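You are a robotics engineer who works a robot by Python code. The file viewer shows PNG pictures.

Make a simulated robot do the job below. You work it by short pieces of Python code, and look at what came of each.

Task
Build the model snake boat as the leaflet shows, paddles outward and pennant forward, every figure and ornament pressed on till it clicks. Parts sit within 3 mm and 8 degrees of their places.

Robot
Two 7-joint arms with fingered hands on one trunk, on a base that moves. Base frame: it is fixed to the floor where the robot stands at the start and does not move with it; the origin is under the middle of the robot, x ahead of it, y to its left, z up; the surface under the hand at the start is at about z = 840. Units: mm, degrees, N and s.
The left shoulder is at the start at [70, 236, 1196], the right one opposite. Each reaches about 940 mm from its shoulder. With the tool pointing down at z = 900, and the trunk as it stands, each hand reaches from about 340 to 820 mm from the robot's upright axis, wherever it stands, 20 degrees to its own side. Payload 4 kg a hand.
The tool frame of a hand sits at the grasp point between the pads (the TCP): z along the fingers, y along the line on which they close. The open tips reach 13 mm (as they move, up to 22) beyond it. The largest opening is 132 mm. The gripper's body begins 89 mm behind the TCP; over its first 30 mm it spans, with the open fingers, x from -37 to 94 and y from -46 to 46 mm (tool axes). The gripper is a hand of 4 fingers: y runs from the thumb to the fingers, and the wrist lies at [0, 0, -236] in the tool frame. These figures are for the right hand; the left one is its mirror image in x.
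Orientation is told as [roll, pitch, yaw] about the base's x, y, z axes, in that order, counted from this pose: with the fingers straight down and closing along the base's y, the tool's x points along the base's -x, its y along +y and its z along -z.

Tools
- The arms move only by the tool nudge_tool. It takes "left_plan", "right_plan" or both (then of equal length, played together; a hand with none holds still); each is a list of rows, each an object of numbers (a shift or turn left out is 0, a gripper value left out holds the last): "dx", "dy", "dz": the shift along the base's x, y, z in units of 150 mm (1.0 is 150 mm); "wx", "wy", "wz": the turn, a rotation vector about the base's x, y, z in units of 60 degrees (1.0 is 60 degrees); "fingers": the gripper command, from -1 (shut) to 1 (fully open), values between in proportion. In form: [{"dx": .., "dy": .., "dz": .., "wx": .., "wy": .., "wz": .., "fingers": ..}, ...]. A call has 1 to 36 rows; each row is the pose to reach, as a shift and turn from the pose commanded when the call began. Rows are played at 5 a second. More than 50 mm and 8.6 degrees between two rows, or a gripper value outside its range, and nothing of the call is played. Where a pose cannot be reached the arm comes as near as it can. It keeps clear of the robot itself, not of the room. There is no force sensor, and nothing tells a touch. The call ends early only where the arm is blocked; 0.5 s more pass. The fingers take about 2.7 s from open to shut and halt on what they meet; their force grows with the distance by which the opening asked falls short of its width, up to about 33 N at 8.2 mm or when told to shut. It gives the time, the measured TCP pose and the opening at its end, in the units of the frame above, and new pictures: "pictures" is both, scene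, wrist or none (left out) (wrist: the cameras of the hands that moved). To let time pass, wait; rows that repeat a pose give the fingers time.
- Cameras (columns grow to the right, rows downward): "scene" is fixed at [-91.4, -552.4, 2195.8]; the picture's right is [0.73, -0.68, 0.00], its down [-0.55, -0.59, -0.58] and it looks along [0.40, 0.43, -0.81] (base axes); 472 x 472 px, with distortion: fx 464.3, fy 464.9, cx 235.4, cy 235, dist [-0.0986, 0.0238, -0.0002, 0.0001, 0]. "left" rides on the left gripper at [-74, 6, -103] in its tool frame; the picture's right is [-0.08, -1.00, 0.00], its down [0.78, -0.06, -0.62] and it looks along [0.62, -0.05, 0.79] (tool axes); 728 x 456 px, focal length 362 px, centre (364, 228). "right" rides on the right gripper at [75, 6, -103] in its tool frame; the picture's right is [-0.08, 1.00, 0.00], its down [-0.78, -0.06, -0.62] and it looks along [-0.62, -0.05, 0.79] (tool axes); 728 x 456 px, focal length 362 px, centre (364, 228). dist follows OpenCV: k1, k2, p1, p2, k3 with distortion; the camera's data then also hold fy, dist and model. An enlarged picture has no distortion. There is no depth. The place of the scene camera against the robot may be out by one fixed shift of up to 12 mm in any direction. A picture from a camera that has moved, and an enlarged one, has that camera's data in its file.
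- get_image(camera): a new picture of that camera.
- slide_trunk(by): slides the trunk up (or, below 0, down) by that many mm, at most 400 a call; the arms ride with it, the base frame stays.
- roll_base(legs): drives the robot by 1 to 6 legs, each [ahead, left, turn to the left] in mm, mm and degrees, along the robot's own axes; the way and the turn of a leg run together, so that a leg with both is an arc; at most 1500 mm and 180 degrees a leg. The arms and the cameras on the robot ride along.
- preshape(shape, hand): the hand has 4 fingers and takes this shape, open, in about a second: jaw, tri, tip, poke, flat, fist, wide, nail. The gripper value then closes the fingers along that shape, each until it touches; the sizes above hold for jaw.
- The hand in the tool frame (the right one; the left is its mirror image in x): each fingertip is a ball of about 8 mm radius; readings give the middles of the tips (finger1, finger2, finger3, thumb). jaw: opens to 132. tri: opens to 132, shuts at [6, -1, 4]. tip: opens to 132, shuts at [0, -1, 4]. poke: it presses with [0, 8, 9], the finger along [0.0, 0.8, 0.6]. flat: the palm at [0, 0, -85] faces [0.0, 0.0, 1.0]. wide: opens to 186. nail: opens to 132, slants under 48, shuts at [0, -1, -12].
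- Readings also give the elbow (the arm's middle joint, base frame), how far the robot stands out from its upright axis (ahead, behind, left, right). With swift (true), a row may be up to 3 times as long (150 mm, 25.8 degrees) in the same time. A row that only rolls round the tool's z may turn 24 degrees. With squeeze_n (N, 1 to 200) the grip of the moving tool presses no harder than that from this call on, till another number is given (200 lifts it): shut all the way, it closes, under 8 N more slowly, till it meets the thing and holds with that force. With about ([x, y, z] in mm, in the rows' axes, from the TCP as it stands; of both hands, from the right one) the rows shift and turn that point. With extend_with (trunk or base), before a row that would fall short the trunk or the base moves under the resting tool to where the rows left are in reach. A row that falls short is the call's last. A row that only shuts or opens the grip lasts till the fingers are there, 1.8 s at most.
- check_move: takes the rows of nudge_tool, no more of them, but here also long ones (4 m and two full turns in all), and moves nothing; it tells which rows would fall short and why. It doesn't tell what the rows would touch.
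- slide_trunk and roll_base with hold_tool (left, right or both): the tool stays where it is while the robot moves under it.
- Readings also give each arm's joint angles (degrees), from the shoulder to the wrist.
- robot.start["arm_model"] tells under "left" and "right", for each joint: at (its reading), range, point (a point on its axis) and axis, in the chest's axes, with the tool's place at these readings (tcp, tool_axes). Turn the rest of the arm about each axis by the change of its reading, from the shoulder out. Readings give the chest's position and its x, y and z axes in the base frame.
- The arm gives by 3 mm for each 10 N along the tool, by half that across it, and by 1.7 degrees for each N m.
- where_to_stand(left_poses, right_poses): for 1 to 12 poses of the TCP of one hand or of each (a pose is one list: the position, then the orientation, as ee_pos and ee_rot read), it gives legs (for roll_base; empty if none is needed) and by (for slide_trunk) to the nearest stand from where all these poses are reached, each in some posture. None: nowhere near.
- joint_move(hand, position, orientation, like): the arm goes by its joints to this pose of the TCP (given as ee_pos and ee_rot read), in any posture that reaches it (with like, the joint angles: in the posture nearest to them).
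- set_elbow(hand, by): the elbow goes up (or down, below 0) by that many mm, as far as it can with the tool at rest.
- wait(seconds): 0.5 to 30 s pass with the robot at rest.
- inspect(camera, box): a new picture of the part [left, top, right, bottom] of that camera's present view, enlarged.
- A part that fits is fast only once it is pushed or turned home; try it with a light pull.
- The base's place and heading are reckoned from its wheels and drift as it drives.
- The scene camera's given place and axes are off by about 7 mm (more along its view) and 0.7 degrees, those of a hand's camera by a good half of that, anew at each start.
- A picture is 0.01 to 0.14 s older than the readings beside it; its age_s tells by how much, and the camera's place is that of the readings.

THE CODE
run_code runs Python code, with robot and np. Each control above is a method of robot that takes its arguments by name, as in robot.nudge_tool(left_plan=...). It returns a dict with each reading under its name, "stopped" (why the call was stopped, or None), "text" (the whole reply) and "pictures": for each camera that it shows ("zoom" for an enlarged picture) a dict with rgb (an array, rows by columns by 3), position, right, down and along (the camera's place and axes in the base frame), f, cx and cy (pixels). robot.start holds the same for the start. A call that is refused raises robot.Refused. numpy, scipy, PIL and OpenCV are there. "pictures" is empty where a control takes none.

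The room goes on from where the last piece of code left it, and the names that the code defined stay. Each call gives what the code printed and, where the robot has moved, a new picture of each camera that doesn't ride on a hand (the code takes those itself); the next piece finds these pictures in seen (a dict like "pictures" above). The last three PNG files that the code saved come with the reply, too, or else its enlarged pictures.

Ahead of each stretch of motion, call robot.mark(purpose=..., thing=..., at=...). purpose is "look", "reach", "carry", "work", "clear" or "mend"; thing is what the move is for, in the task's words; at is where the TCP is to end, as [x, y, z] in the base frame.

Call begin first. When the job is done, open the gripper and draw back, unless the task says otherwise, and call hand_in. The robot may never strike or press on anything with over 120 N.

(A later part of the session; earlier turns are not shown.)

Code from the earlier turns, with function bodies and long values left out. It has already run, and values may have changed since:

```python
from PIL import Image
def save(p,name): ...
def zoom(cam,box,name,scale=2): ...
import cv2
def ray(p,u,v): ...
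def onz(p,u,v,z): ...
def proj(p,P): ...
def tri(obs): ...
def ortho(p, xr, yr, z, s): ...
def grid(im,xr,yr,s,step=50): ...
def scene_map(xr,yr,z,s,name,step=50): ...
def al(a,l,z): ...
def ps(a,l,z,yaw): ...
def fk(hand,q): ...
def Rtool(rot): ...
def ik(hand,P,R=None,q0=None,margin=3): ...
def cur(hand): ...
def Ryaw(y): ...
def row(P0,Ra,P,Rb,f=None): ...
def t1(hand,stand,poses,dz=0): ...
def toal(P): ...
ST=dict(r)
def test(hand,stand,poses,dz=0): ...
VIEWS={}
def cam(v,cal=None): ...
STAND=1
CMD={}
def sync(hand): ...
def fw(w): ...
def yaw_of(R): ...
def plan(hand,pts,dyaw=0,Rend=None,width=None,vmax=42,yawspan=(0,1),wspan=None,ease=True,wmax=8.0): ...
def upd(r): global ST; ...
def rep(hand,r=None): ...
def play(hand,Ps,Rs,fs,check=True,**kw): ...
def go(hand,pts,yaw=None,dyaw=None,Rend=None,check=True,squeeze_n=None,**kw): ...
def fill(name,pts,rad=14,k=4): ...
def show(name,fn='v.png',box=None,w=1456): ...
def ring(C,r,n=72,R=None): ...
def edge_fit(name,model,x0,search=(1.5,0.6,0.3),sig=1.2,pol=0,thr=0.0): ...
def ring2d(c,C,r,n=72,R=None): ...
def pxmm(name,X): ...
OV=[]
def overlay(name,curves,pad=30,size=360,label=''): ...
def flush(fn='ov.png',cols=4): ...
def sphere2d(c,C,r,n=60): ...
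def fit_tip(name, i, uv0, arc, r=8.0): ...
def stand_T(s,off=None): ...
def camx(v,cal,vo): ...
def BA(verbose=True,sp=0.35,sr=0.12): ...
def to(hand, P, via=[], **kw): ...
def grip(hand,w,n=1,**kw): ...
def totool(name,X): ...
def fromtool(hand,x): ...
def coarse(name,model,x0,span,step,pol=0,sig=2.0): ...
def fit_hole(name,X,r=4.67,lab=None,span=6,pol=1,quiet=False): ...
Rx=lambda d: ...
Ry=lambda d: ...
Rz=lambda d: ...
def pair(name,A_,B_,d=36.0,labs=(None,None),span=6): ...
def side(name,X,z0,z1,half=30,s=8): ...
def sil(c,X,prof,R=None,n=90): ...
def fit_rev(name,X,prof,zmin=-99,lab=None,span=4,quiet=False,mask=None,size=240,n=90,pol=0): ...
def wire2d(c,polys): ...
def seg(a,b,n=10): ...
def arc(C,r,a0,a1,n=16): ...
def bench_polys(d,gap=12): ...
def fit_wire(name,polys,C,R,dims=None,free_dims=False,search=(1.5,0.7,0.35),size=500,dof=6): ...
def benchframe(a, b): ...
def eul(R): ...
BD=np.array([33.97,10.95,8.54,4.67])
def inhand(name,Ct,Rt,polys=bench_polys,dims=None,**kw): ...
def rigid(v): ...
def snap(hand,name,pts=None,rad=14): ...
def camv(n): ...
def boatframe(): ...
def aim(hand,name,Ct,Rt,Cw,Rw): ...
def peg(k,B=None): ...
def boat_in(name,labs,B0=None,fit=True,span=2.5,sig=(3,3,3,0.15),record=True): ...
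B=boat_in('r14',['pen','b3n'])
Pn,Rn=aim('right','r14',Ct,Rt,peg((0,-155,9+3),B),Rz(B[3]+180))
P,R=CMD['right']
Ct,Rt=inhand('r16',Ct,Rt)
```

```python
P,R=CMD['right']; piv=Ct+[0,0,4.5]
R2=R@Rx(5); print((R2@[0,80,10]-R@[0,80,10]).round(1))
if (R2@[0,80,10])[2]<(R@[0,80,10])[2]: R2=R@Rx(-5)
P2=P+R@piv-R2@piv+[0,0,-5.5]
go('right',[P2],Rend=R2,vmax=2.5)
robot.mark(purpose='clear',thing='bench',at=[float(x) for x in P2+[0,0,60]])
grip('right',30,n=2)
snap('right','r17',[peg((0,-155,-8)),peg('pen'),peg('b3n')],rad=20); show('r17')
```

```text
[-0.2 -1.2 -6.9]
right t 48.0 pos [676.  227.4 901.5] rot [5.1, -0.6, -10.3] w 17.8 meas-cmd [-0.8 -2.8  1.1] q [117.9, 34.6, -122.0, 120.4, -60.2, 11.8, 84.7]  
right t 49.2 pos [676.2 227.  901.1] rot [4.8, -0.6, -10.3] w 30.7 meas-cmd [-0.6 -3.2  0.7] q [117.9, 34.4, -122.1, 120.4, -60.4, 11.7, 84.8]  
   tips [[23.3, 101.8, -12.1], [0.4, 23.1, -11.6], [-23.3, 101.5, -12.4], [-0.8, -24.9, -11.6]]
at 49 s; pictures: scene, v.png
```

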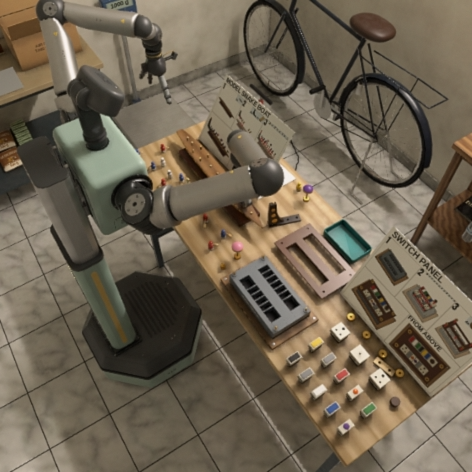

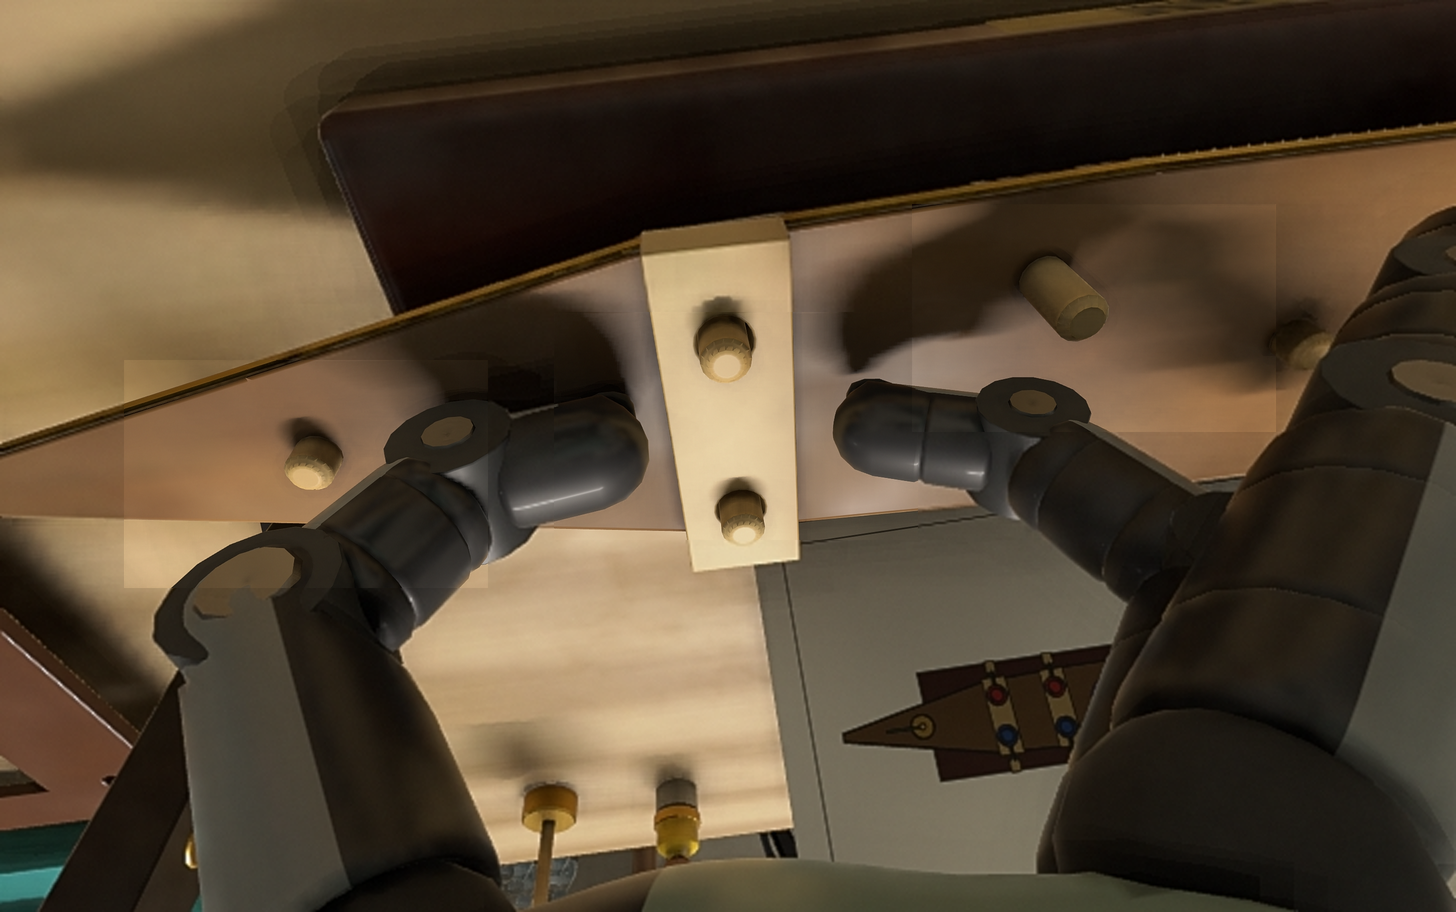

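```python
B=boat_in('r17',['pen','b4n','b4f','b3n'])
C,Rw,q=fit_wire('r17',lambda d:[p for p in bench_polys(d) if len(p)==10],peg((0,-155,-8.5),B),Rz(B[3]+180),BD,dof=4); print('bench rel pegs',(C-peg((0,-155,0),B)).round(2)); flush()
P=CMD['right'][0]
robot.mark(purpose='clear',thing='bench',at=[660,200,1040])
go('right',[P+[0,0,40],[660,200,1040]],yaw=-9,width=60,wspan=0.3)
robot.mark(purpose='reach',thing='fourth bench',at=[512,-405,1040])
def drive(legs,**kw):
    global STAND
    old={h:cur(h) for h in CMD}; b0=np.array(ST['robot x, y, heading'])
    r=robot.roll_base(legs=legs,**kw); upd(r); STAND+=1; b1=np.array(ST['robot x, y, heading']); Rb=Rz(b1[2]-b0[2])
    for h in CMD: CMD[h]=(Rb@(CMD[h][0]-[b0[0],b0[1],0])+[b1[0],b1[1],0],Rb@CMD[h][1])
    print('base',b1,toal(np.r_[b1[:2],0]),r['stopped']); rep('right'); rep('left')
drive([[-50,-620,0]])
snap('right','r18','top'); show('r18')
```

```text
r17 boat [703.22 377.36 915.85  -9.87] d [ 0.49 -0.94  0.08  0.02] res [-0.4  0.6  0.7 -0.6  0.3 -0.1 -0.5  0.2]
bench rel pegs [ 0.53  0.04 -8.28]
right t 50.9 pos [ 659.3  198.1 1041.4] rot [0.3, -0.2, -9.2] w 59.2 meas-cmd [-0.7 -1.9  1.4] q [136.0, 36.4, -117.8, 120.9, -72.4, 31.3, 81.0]  
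base [ 100.  -159.1   -8.8] [ 123.7 -141.5    0. ] None
right t 54.5 pos [ 515.  -390.4 1040.2] rot [0.2, -0.2, -9.3] w 59.5 meas-cmd [-1.3  6.9  0.2] q [136.0, 36.4, -117.8, 120.9, -72.4, 31.3, 81.1]  
left t 54.5 pos [ 566.3  122.7 1101.4] rot [-0.2, 0.1, -8.6] w 131.8 meas-cmd [-1.3  7.6 -0.5] q [-6.6, 141.7, 17.3, 121.1, -61.3, 44.9, -125.3]
at 55 s; pictures: scene, ov.png, v.png
```

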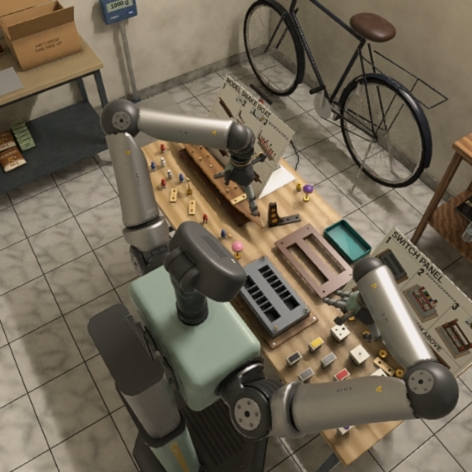

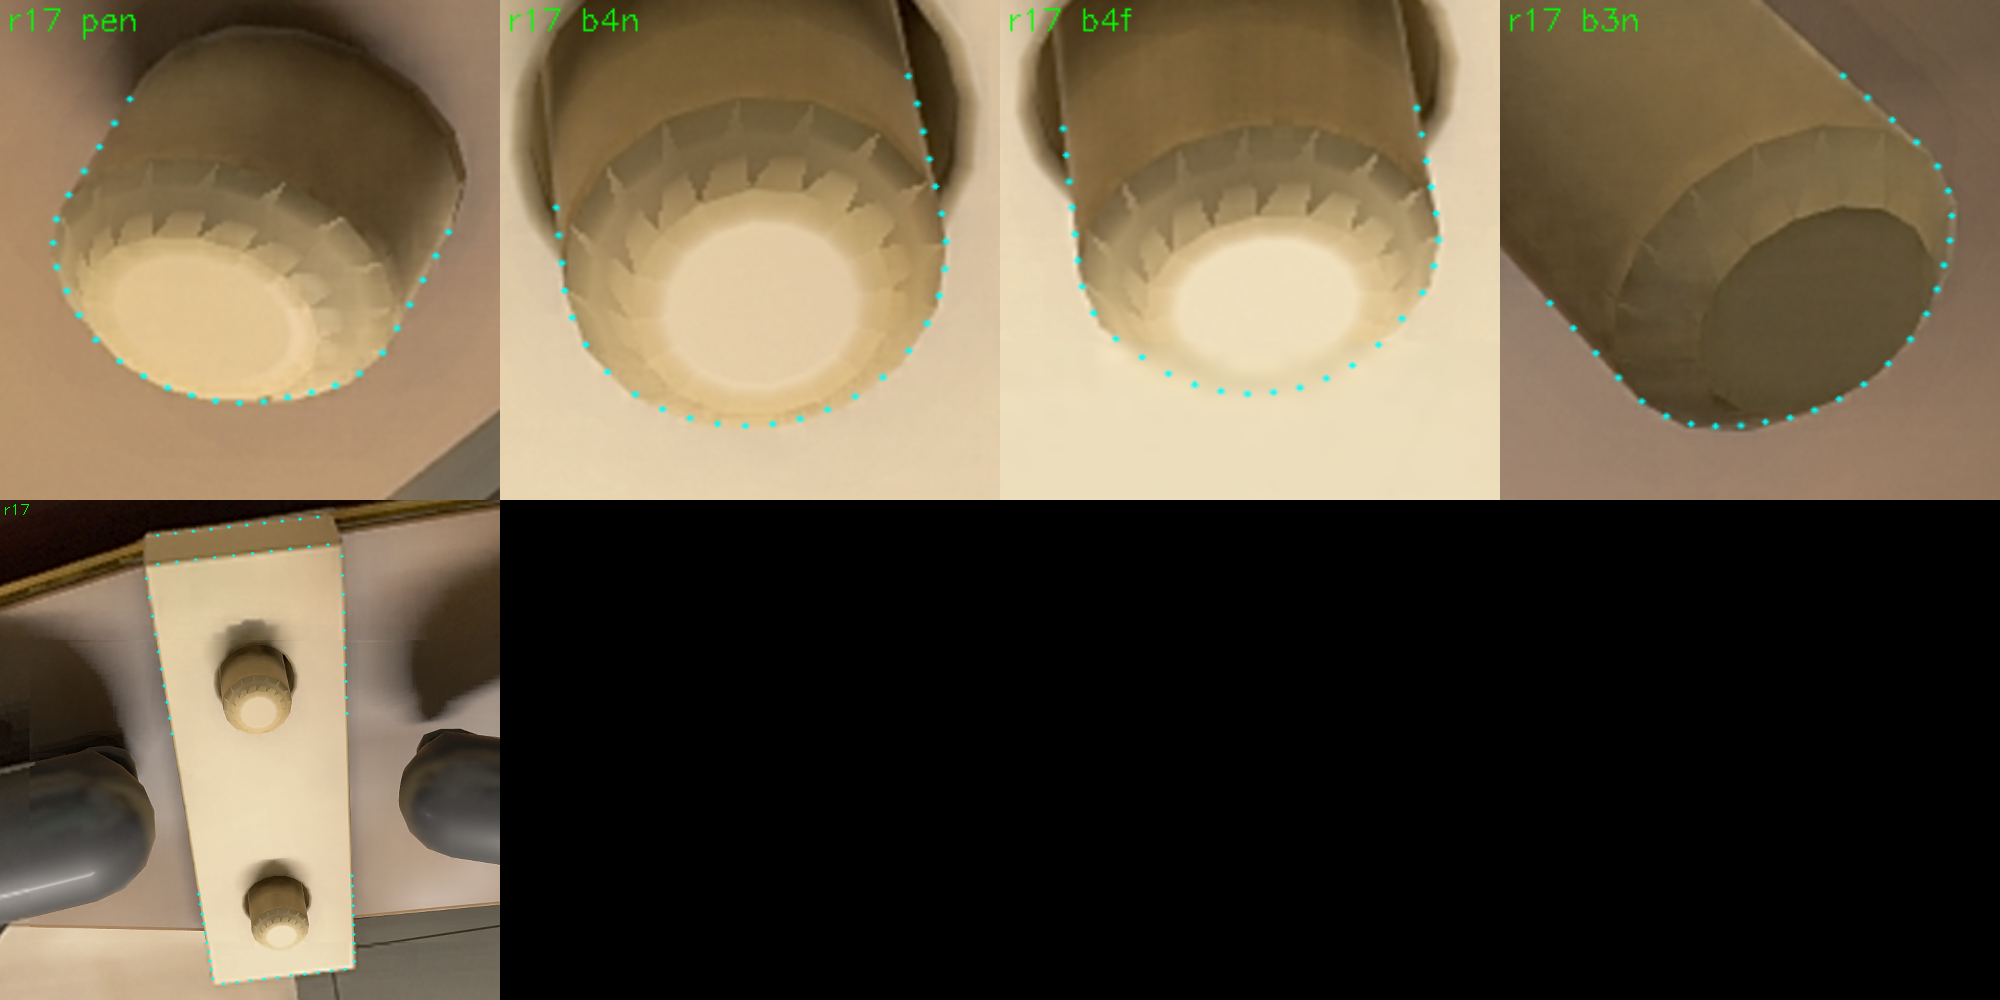

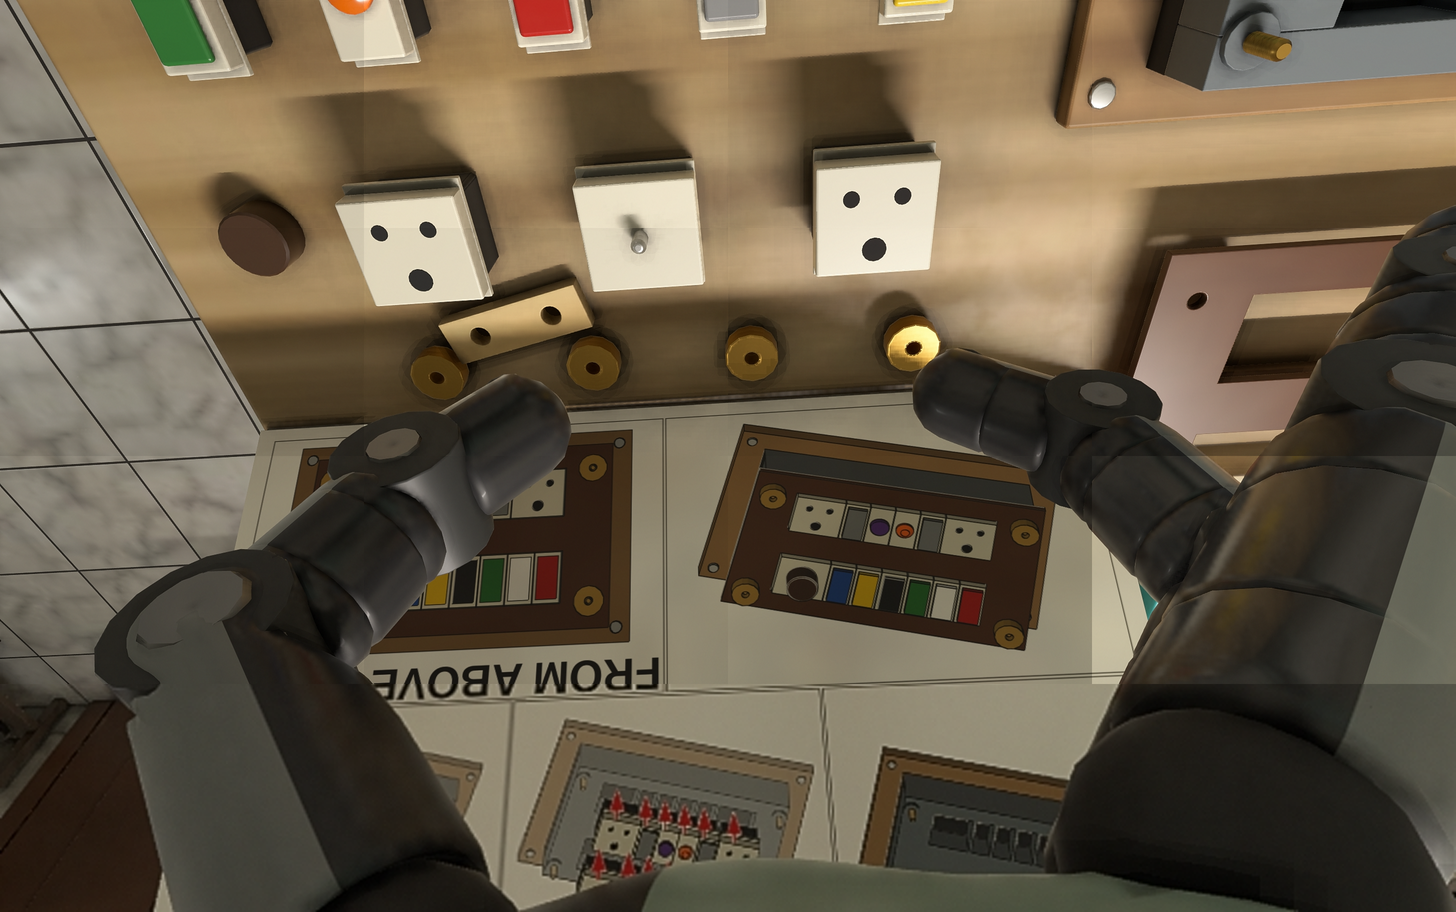

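```python
sync('right');sync('left')
M4=scene_map((400,800),(50,800),840,2.0,'map.png')
c=cam('r18')
x,y=pair('r18',onz(c,551*2,315*2,849.5),onz(c,480*2,336*2,849.5)); print(x,y); OV.clear(); bB=[x,y]
im,m=ortho(c,(440,660),(-680,-380),849.5,4.5); Image.fromarray(grid(im,(440,660),(-680,-380),4.5,20)).save('map2.png')
im,m=ortho(c,(440,660),(-680,-380),874,4.5); Image.fromarray(grid(im,(440,660),(-680,-380),4.5,20)).save('map3.png')
```

```text
[ 573.52200767 -490.24908838  849.55137975] [ 575.55128874 -526.19184868  849.55137975]
at 55 s; pictures: map.png, map2.png, map3.png
```

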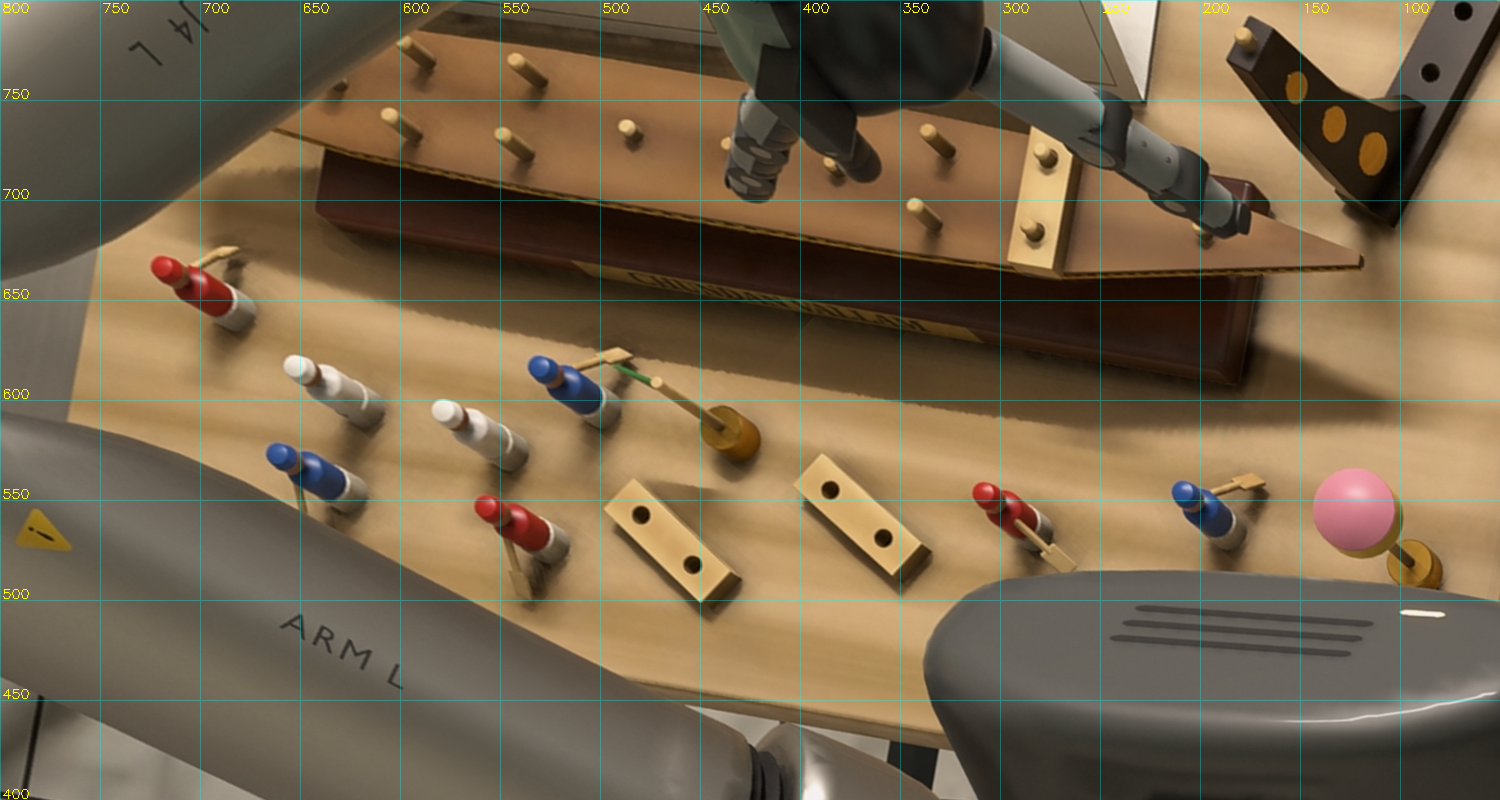

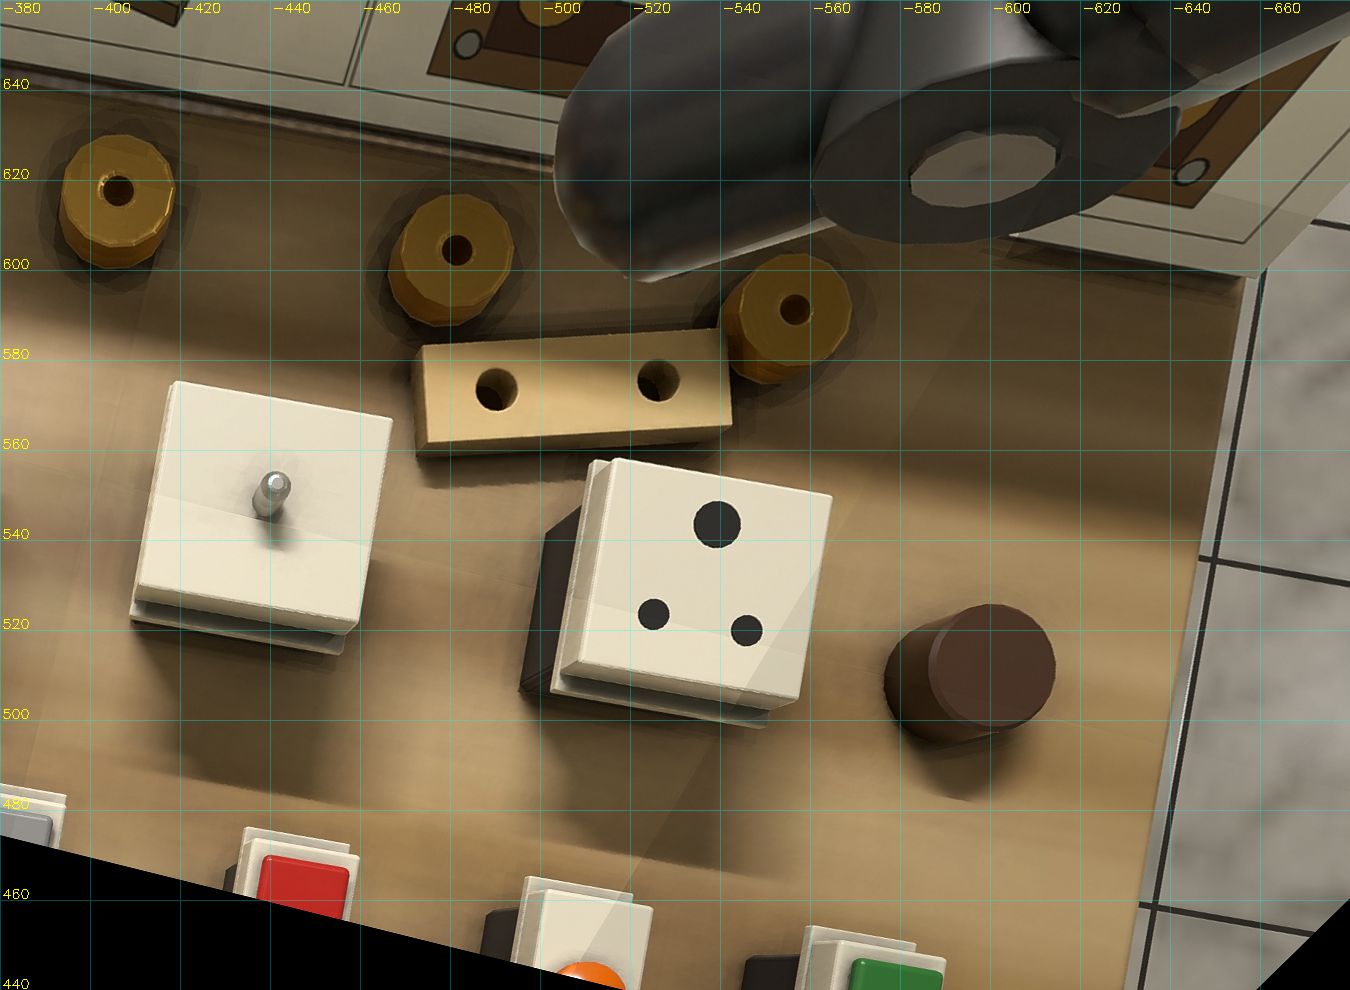

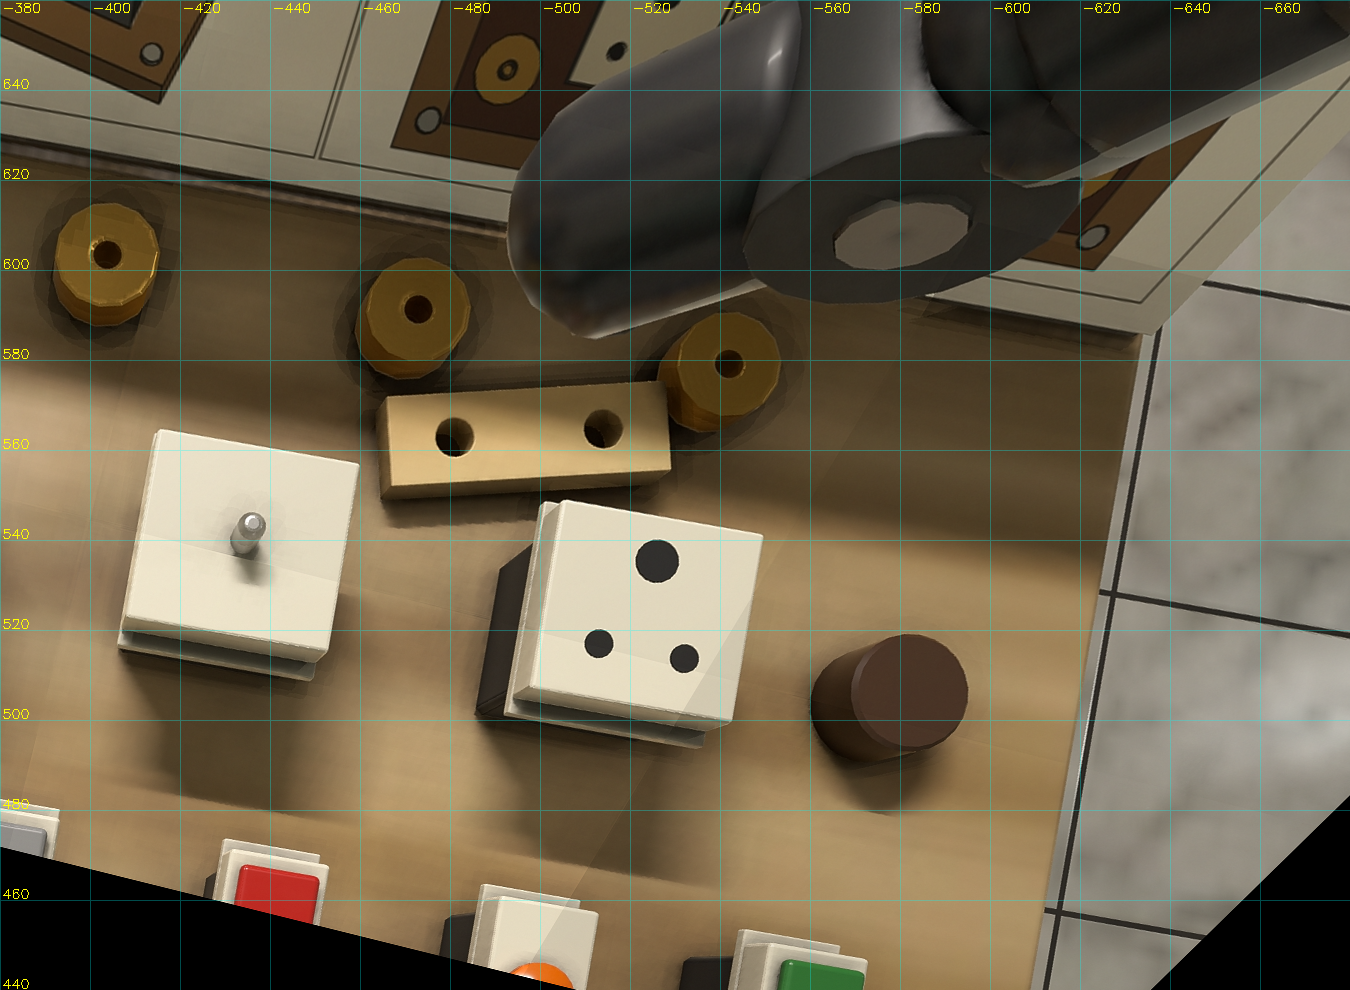

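```python
keep=CMD['right']; CMD['right']=(np.array([885.9,7.3,867.7]),Ryaw(-78.2))
rows,Ps,Rs=plan('right',[[865,8,950],[780,40,1035],[700,130,1035],[677,212,1005]],68.1,Ryaw(-10.1),yawspan=(0.15,0.8),vmax=36); CMD['right']=keep
for P,R in zip(Ps,Rs): print(P.round(0),round(yaw_of(R)),(P+R@[0,84,10]).round(0))
ims=[]
for n in ['r1','r9','r13']:
    im,m=ortho(cam(n),(660,880),(0,220),849.5,2.2); ims.append(grid(im,(660,880),(0,220),2.2,20))
Image.fromarray(np.hstack(ims)).save('v.png')
zoom('scene',[255,180,315,240],'z1.png',1.6)
```

```text
[885.   7. 874.] -78 [968.  24. 864.]
[883.   7. 892.] -78 [965.  25. 882.]
[876.   8. 920.] -78 [958.  25. 910.]
[867.   8. 946.] -74 [948.  31. 936.]
[854.  10. 971.] -67 [931.  43. 961.]
[835.  16. 997.] -60 [907.  58. 987.]
[ 812.   24. 1020.] -52 [ 879.   76. 1010.]
[ 790.   35. 1033.] -45 [ 849.   94. 1023.]
[ 769.   47. 1035.] -38 [ 821.  113. 1025.]
[ 747.   66. 1035.] -31 [ 790.  138. 1025.]
[ 726.   89. 1035.] -23 [ 759.  166. 1025.]
[ 708.  114. 1035.] -16 [ 732.  195. 1025.]
[ 696.  139. 1034.] -10 [ 711.  222. 1024.]
[ 687.  164. 1027.] -10 [ 702.  247. 1017.]
[ 680.  190. 1016.] -10 [ 695.  272. 1006.]
[ 678.  206. 1008.] -10 [692. 289. 998.]
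[ 677.  212. 1005.] -10 [692. 295. 995.]
z1.png 7.82 times; it has an f, cx and cy of its own (472, 472, 3) {'position': array([ -91.4, -552.4, 2195.8]), 'right': array([ 0.7328, -0.6805,  0.    ]), 'down': array([-0.5519, -0.5944, -0.5849]), 'along': array([ 0.398 ,  0.4286, -0.8111]), 'f': 3630.8, 'cx': -153.3, 'cy': 432.1, 'age_s': 0.086}
at 55 s; pictures: v.png, z1.png
```

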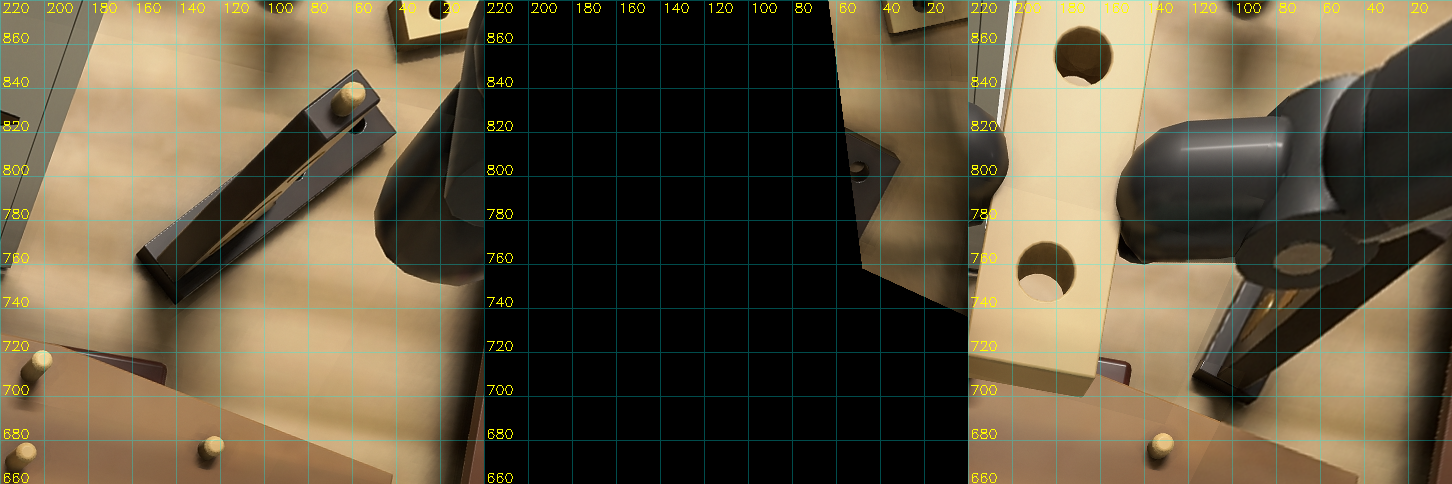

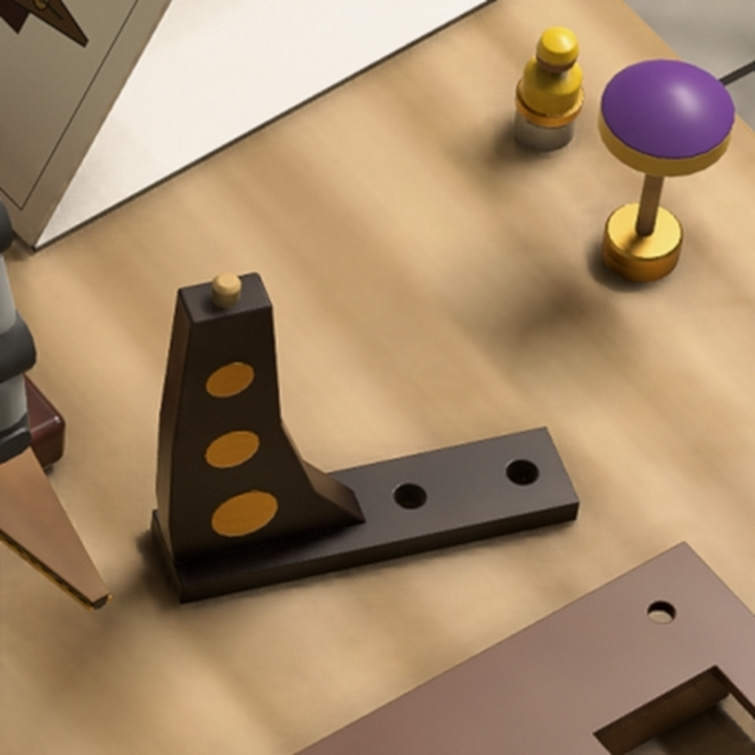

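```python
ims=[]
for n in ['r1','r2','r3','r6','r7','r8','r9','r11']:
    im,m=ortho(cam(n),(740,880),(-20,120),849.5,2.6); im=grid(im,(740,880),(-20,120),2.6,20); cv2.putText(im,n,(5,40),0,0.8,(0,255,0),2); ims.append(im)
Image.fromarray(np.vstack([np.hstack(ims[:4]),np.hstack(ims[4:])])).save('v.png')
```

```text
at 55 s; pictures: v.png
```

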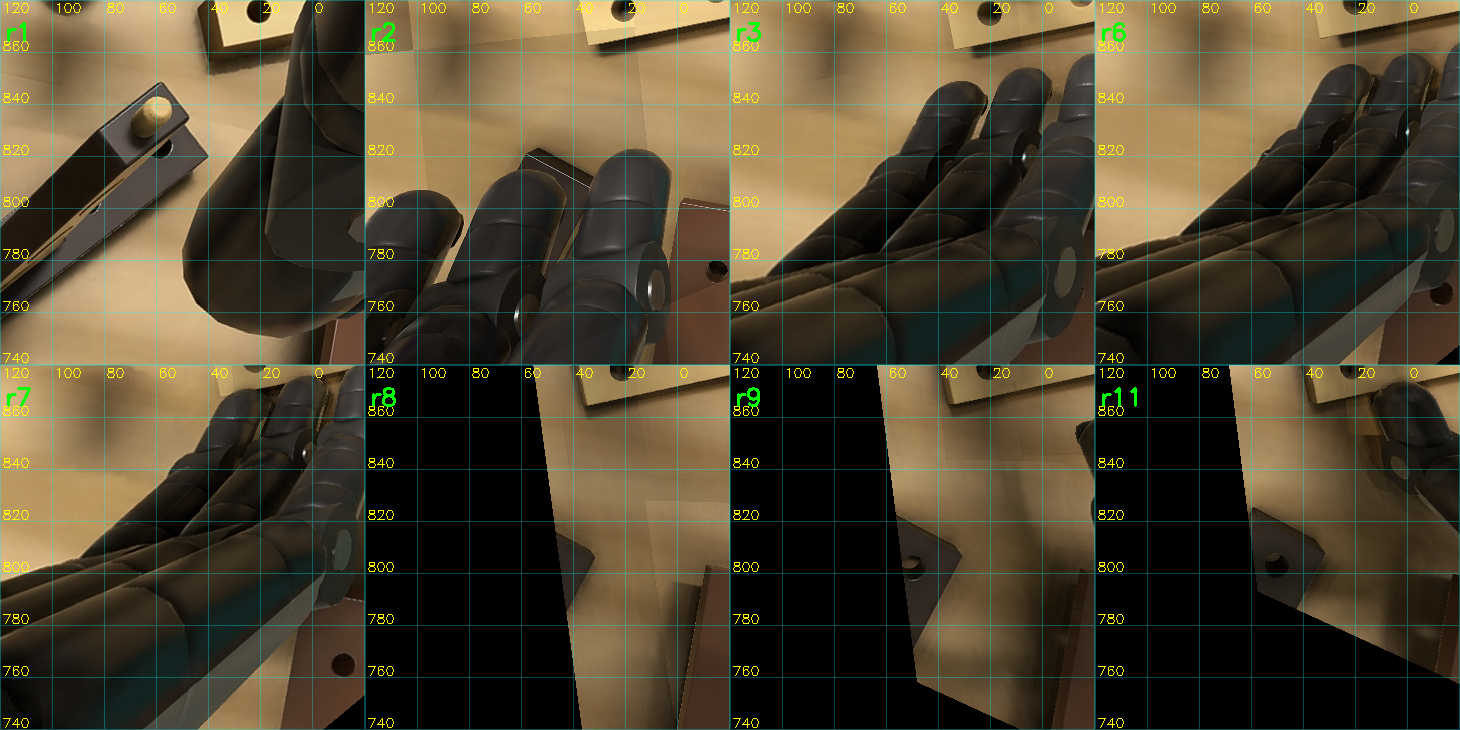

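```python
robot.mark(purpose='reach',thing='fourth bench',at=[574,-508,862])
r=robot.preshape(shape='tip',hand='right'); upd(r)
bc=(bB[0]+bB[1])/2
go('right',[[545,-470,1020],[bc[0]-3,bc[1],915]],yaw=183.2,dyaw=192.2,width=17,yawspan=(0,0.85))
print(ST['right_fingertips'])
snap('right','r19','all'); show('r19')
c=cam('r19'); x,y=pair('r19',*bB); print(x,y); OV.clear()
```

```text
Traceback (most recent call last):
  File "code53", line 5, in <module>
    go('right',[[545,-470,1020],[bc[0]-3,bc[1],915]],yaw=183.2,dyaw=192.2,width=17,yawspan=(0,0.85))
    ~~^^^^^^^^^^^^^^^^^^^^^^^^^^^^^^^^^^^^^^^^^^^^^^^^^^^^^^^^^^^^^^^^^^^^^^^^^^^^^^^^^^^^^^^^^^^^^^
  File "code16", line 73, in go
    return play(hand,Ps,Rs,[x.get('fingers') for x in rows],check,**ex)
  File "code16", line 61, in play
    if not c.startswith('every row'): raise RuntimeError(c)
                                      ^^^^^^^^^^^^^^^^^^^^^
RuntimeError: right hand would fall short: row 24, 25, 26, 27, 28, 29, 30, 31 (row 24: joint 5, 7 at its end (1 is at the shoulder); short by 2.0 mm and 63.0 degrees; another posture of the arm reaches the last pose; with extend_with the robot looks for a place from which the rows are in reach)
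right fingertips at the last pose, as now bent (base frame): [[600.0, -610.0, 927.0], [575.0, -583.0, 910.0], [554.0, -612.0, 926.0], [567.0, -436.0, 911.0]]
at 55 s; pictures: scene
```

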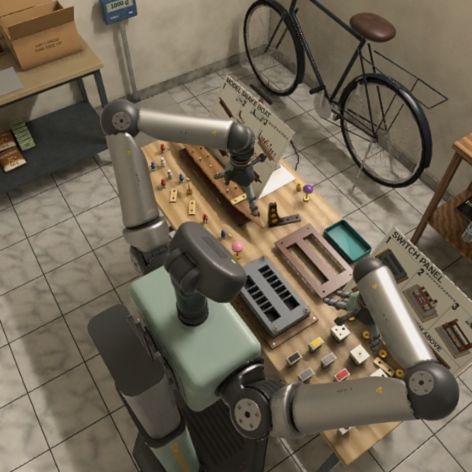

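```python
def chk(hand,legs):
    """legs: list of (pts,dyaw); chained from CMD; coarse rows"""
    keep=CMD[hand]; P0,Ra=keep; rows=[]
    for pts,dy in legs:
        _,Ps,Rs=plan(hand,pts,dy,vmax=120,wmax=30,ease=False); rows+=[row(P0,Ra,P,R) for P,R in zip(Ps,Rs)]; CMD[hand]=(Ps[-1],Rs[-1])
    CMD[hand]=keep
    return str(len(rows))+' '+robot.check_move(**{hand+'_plan':rows})['text'].split('\n')[0]
def chest(): return np.array(ST['chest position']),np.array(ST['chest axes']).T
def trace(hand,legs):
    keep=CMD[hand]; q=np.array(ST[hand+'_joint angles']); Cp,Cr=chest()
    for pts,dy in legs:
        _,Ps,Rs=plan(hand,pts,dy,vmax=60,wmax=25,ease=False)
        for P,R in zip(Ps,Rs): q,e=ik(hand,Cr.T@(P-Cp),Cr.T@R,q,margin=0.5)
        print(Ps[-1].round(0),round(yaw_of(Rs[-1])),q.round(0),round(e,1)); CMD[hand]=(Ps[-1],Rs[-1])
    CMD[hand]=keep
print(ST['right_joint angles'])
legs=[([[545,-470,1020],[571,-508,915]],-167.8),([[574,-508,861]],0),([[547,-621,861]],0),([[547,-621,930]],-88),([[547,-621,836]],0)]
print(chk('right',legs)); trace('right',legs)
legs=[([[545,-470,1020],[571,-508,915]],100),([[547,-621,836]],0)]
print(chk('right',legs)); trace('right',legs)
```

```text
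[136.0, 36.4, -117.8, 120.9, -72.5, 31.3, 81.1]
12 right hand would fall short: row 5, 6, 7, 8, 9 (row 5: joint 5, 7 at its end (1 is at the shoulder); short by 34.0 mm and 26.0 degrees; another posture of the arm reaches the last pose; with extend_with the robot looks for a place from which the rows are in reach)
[ 571. -508.  915.] -177 [ 105.   16. -146.   42.  -83.   60.  171.] 149.4
[ 574. -508.  861.] -177 [  93.   10. -146.   27.  -83.   61.  171.] 144.8
[ 547. -621.  861.] -177 [ 90.  56. -99.  70. -83.  12. 171.] 99.1
[ 547. -621.  930.] 95 [  77.   40. -146.    3.  -83.   93.  171.] 362.7
[ 547. -621.  836.] 95 [ 73.  24.  12.   3. -34. -98. 171.] 166.7
6 every row is in reach
[ 571. -508.  915.] 91 [ 131.   35. -146.  108.  -53.   23.  -36.] 0.0
[ 547. -621.  836.] 91 [ 121.   50. -146.  100.  -56.   14.  -55.] 0.0
at 55 s; pictures: scene
```

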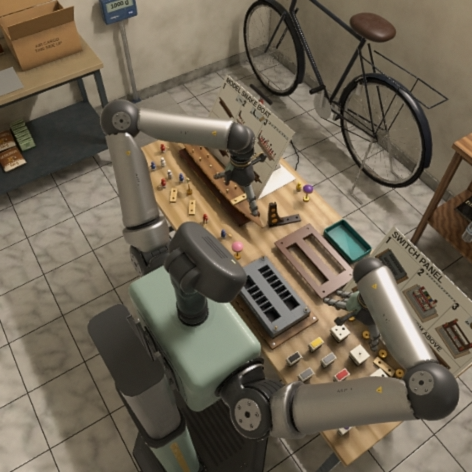

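```python
def chk2(hand,pts,dy,**kw):
    rows,Ps,Rs=plan(hand,pts,dy,**kw); return str(len(rows))+' '+robot.check_move(**{hand+'_plan':rows[:36]})['text'].split('\n')[0][:200]
for dy in [150,165,180,192]:
    print(dy,chk2('right',[[545,-470,1020],[571,-508,915]],dy,yawspan=(0,0.85)))
print(chk2('right',[[545,-470,1020],[571,-508,915]],192,yawspan=(0,0.4)))
print(chk2('right',[[571,-508,1000]],192))
print(chk2('right',[[515,-390,1041]],192))
print(chk2('right',[[571,-508,915]],192))
print(chk('right',[([[571,-508,915]],0),([[571,-508,914]],192)]))
```

```text
150 25 every row is in reach
165 27 every row is in reach
180 29 every row is in reach
192 31 right hand would fall short: row 24, 25, 26, 27, 28, 29, 30, 31 (row 24: joint 5, 7 at its end (1 is at the shoulder); short by 2.0 mm and 64.0 degrees; another posture of the arm reaches the last pos
63 right hand would fall short: row 24, 25, 26, 27, 28, 29, 30, 31, 32, 33, 34, 35, 36 (row 24: joint 5, 7 at its end (1 is at the shoulder); short by 1.0 mm and 72.0 degrees; another posture of the arm 
27 right hand would fall short: row 25, 26, 27 (row 25: joint 5, 7 at its end (1 is at the shoulder); short by 1.0 mm and 58.0 degrees; another posture of the arm reaches the last pose; with extend_with 
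27 right hand would fall short: row 25, 26, 27 (row 25: joint 5, 7 at its end (1 is at the shoulder); short by 2.0 mm and 80.0 degrees; another posture of the arm reaches the last pose; with extend_with 
27 right hand would fall short: row 25, 26, 27 (row 25: joint 5, 7 at its end (1 is at the shoulder); short by 1.0 mm and 58.0 degrees; another posture of the arm reaches the last pose; with extend_with 
9 right hand would fall short: row 9 (row 9: joint 5, 7 at its end (1 is at the shoulder); short by 1.0 mm and 50.0 degrees; another posture of the arm reaches the last pose; with extend_with the robot looks for a place from which the rows are in reach)
at 55 s; pictures: scene
```

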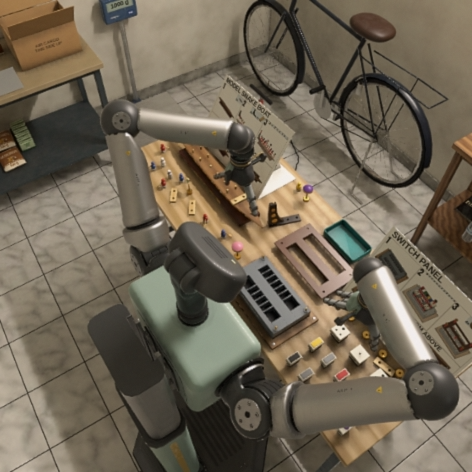

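```python
def mkrows(P0,Ra,Ps,Rs,fs):
    out=[];prev=np.zeros(3)
    for P,R,f in zip(Ps,Rs,fs):
        o=row(P0,Ra,P,R,f); w=np.array([o['wx'],o['wy'],o['wz']]); n=np.linalg.norm(w)
        if n>1e-6:
            alt=w-6*w/n
            if np.linalg.norm(alt-prev)<np.linalg.norm(w-prev): w=alt
        o.update(wx=float(w[0]),wy=float(w[1]),wz=float(w[2])); prev=w; out.append(o)
    return out
def play(hand,Ps,Rs,fs,check=True,**kw):
    i=0
    while i<len(Ps):
        j=min(len(Ps),i+36); P0,Ra=CMD[hand]
        rows=mkrows(P0,Ra,Ps[i:j],Rs[i:j],fs[i:j])
        if check:
            c=robot.check_move(**{hand+'_plan':rows})['text']
            if not c.startswith('every row'): raise RuntimeError(c)
        r=robot.nudge_tool(**{hand+'_plan':rows},**kw); upd(r); CMD[hand]=(np.array(Ps[j-1]),Rs[j-1])
        if r['stopped']:
            rep(hand); print(r['text']); raise RuntimeError('stopped')
        i=j
    rep(hand); return r
def chk(hand,legs,vmax=120,wmax=30):
    keep=CMD[hand]; P0,Ra=keep; PP=[];RR=[]
    for pts,dy in legs:
        _,Ps,Rs=plan(hand,pts,dy,vmax=vmax,wmax=wmax,ease=False); PP+=list(Ps);RR+=Rs; CMD[hand]=(Ps[-1],Rs[-1])
    CMD[hand]=keep
    return str(len(PP))+' '+robot.check_move(**{hand+'_plan':mkrows(P0,Ra,PP,RR,[None]*len(PP))})['text'].split('\n')[0]
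s=chk('right',[([[545,-470,1020],[571,-508,915]],192.4),([[574,-508,861]],0),([[566,-507,861]],-12.7),([[549,-605,861]],0),([[547,-621,861]],15),([[547,-621,930]],-90),([[547,-621,836]],0)]); print(s)
assert 'every row' in s
go('right',[[545,-470,1020],[bc[0]-3,bc[1],915]],yaw=183.2,dyaw=192.4,width=17,yawspan=(0,0.9),wmax=8.4)
print(ST['right_fingertips'])
snap('right','r19','all'); show('r19')
c=cam('r19'); x,y=pair('r19',*bB); print(x,y); OV.clear()
```

```text
16 every row is in reach
right t 61.5 pos [ 571.6 -509.7  915.1] rot [0.1, -0.3, -176.5] w 17.0 meas-cmd [ 0.1 -1.5  0.1] q [120.6, 44.0, -127.7, 106.2, -69.4, 16.3, -134.2]  
[[23.1, 103.3, -12.2], [0.5, 16.5, 5.2], [-22.5, 101.5, -12.0], [-0.1, -17.7, 4.4]]
[ 573.67207378 -489.42749878  850.73615421] [ 575.81241757 -525.36381646  850.73615421]
at 62 s; pictures: scene, v.png
```

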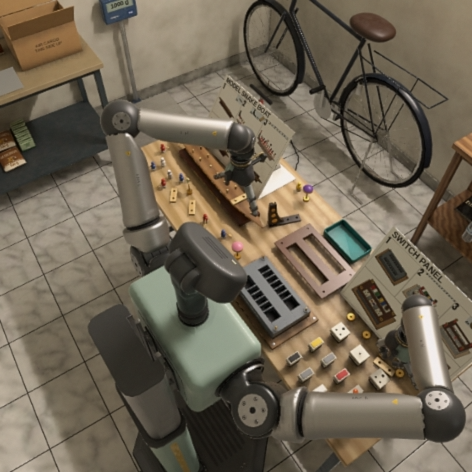

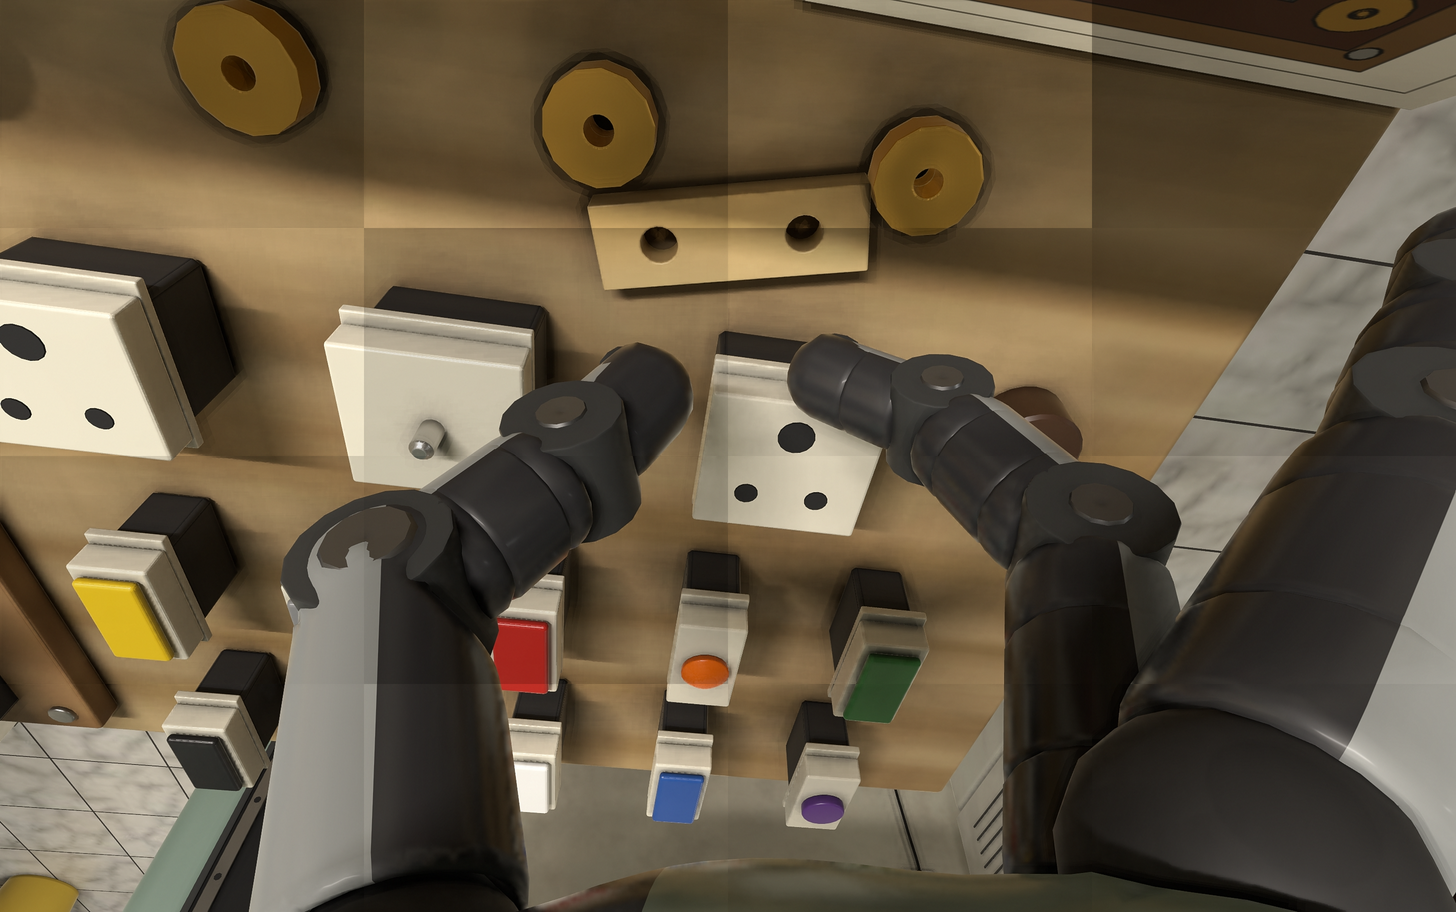

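```python
def T2(a,pa,b,pb): X,e=tri([(cam(a),pa[0]*2,pa[1]*2),(cam(b),pb[0]*2,pb[1]*2)]); return X.round(1),round(e[0],1)
for n,pa,pb in [('big',(421,280),(796,437)),('s1',(428,229),(745,493)),('s2',(379,233),(815,500)),('shaft',(640,243),(422,448)),('nut1',(593,368),(598,130)),('nut2',(437,378),(928,183)),('sockFL',(484,297),(712,370)),('regFR',(592,290),(524,347))]:
    print(n,T2('r18',pa,'r19',pb))
c=cam('r19')
print('flange',onz(c,716*2,355*2,868).round(1),onz(c,531*2,332*2,868).round(1))
print('edge',[onz(c,u*2,v_*2,840.5).round(1) for u,v_ in [(1398,110),(1200,410),(990,722)]],'leaf',[onz(c,u*2,v_*2,841).round(1) for u,v_ in [(800,3),(1400,109)]])
c=cam('r18'); print('knob',[onz(c,255*2,238*2,z).round(1) for z in(855,860,865)],onz(c,305*2,238*2,841).round(1))
c=cam('r19'); print([onz(c,1083*2,440*2,z).round(1) for z in(855,860,865)],onz(c,1030*2,388*2,841).round(1))
def capt(name,uv,x):
    v=VIEWS[name]; c=cam(name); o=v['R'].T@(c['position']-v['P']); d=v['R'].T@ray(c,uv[0]*2,uv[1]*2); return (o+d*(x-o[0])/d[0]).round(1)
for n,uvs in [('r19',[(942,377),(1101,503),(560,411),(365,537)]),('r17',[(1032,402),(447,432),(245,582)]),('r13',[(978,398),(476,431),(266,575)]),('r2',[(1035,378),(474,422),(287,565)])]:
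    print(n,VIEWS[n]['width'],[capt(n,uv,10) for uv in uvs])
```

```text
big (array([ 533.9, -523.1,  878.4]), np.float64(0.2))
s1 (array([ 515.7, -510.2,  878.6]), np.float64(0.3))
s2 (array([ 512.6, -529.1,  878.5]), np.float64(0.3))
shaft (array([ 538. , -432.1,  885.8]), np.float64(0.2))
nut1 (array([ 601.6, -478.9,  855.3]), np.float64(0.5))
nut2 (array([ 588.7, -553.1,  855. ]), np.float64(0.2))
sockFL (array([ 549.5, -503.6,  872.4]), np.float64(1.6))
regFR (array([ 557.4, -459. ,  873.3]), np.float64(1.5))
flange [ 552.1 -503.2  868. ] [ 559.4 -458.5  868. ]
edge [array([ 598.9, -665. ,  840.5]), array([ 513.7, -651.1,  840.5]), array([ 342.5, -621.4,  840.5])] leaf [array([ 623.2, -523.2,  841. ]), array([ 599.3, -664.9,  841. ])]
knob [array([ 507.9, -594. ,  855. ]), array([ 506.8, -590.3,  860. ]), array([ 505.7, -586.6,  865. ])] [ 516.2 -583.2  841. ]
[array([ 513.8, -609.5,  855. ]), array([ 517.6, -606.5,  860. ]), array([ 521.4, -603.5,  865. ])] [ 523.1 -596.5  841. ]
r19 17.0 [array([ 10. ,  31.6, -13.2]), array([ 10. ,  43.7, -43.7]), array([ 10. , -28.3, -15.5]), array([ 10. , -49.1, -42. ])]
r17 30.7 [array([ 10. ,  42.7, -21.5]), array([ 10. , -45.3, -19.3]), array([ 10. , -61.5, -48.9])]
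r13 18.2 [array([ 10. ,  35.4, -19.6]), array([ 10. , -40.7, -19.5]), array([ 10. , -59.3, -47.9])]
r2 50.3 [array([ 10. ,  45.2, -15.2]), array([ 10. , -41.7, -17. ]), array([ 10. , -57.4, -46.4])]
at 62 s; pictures: none, as the robot has not moved
```

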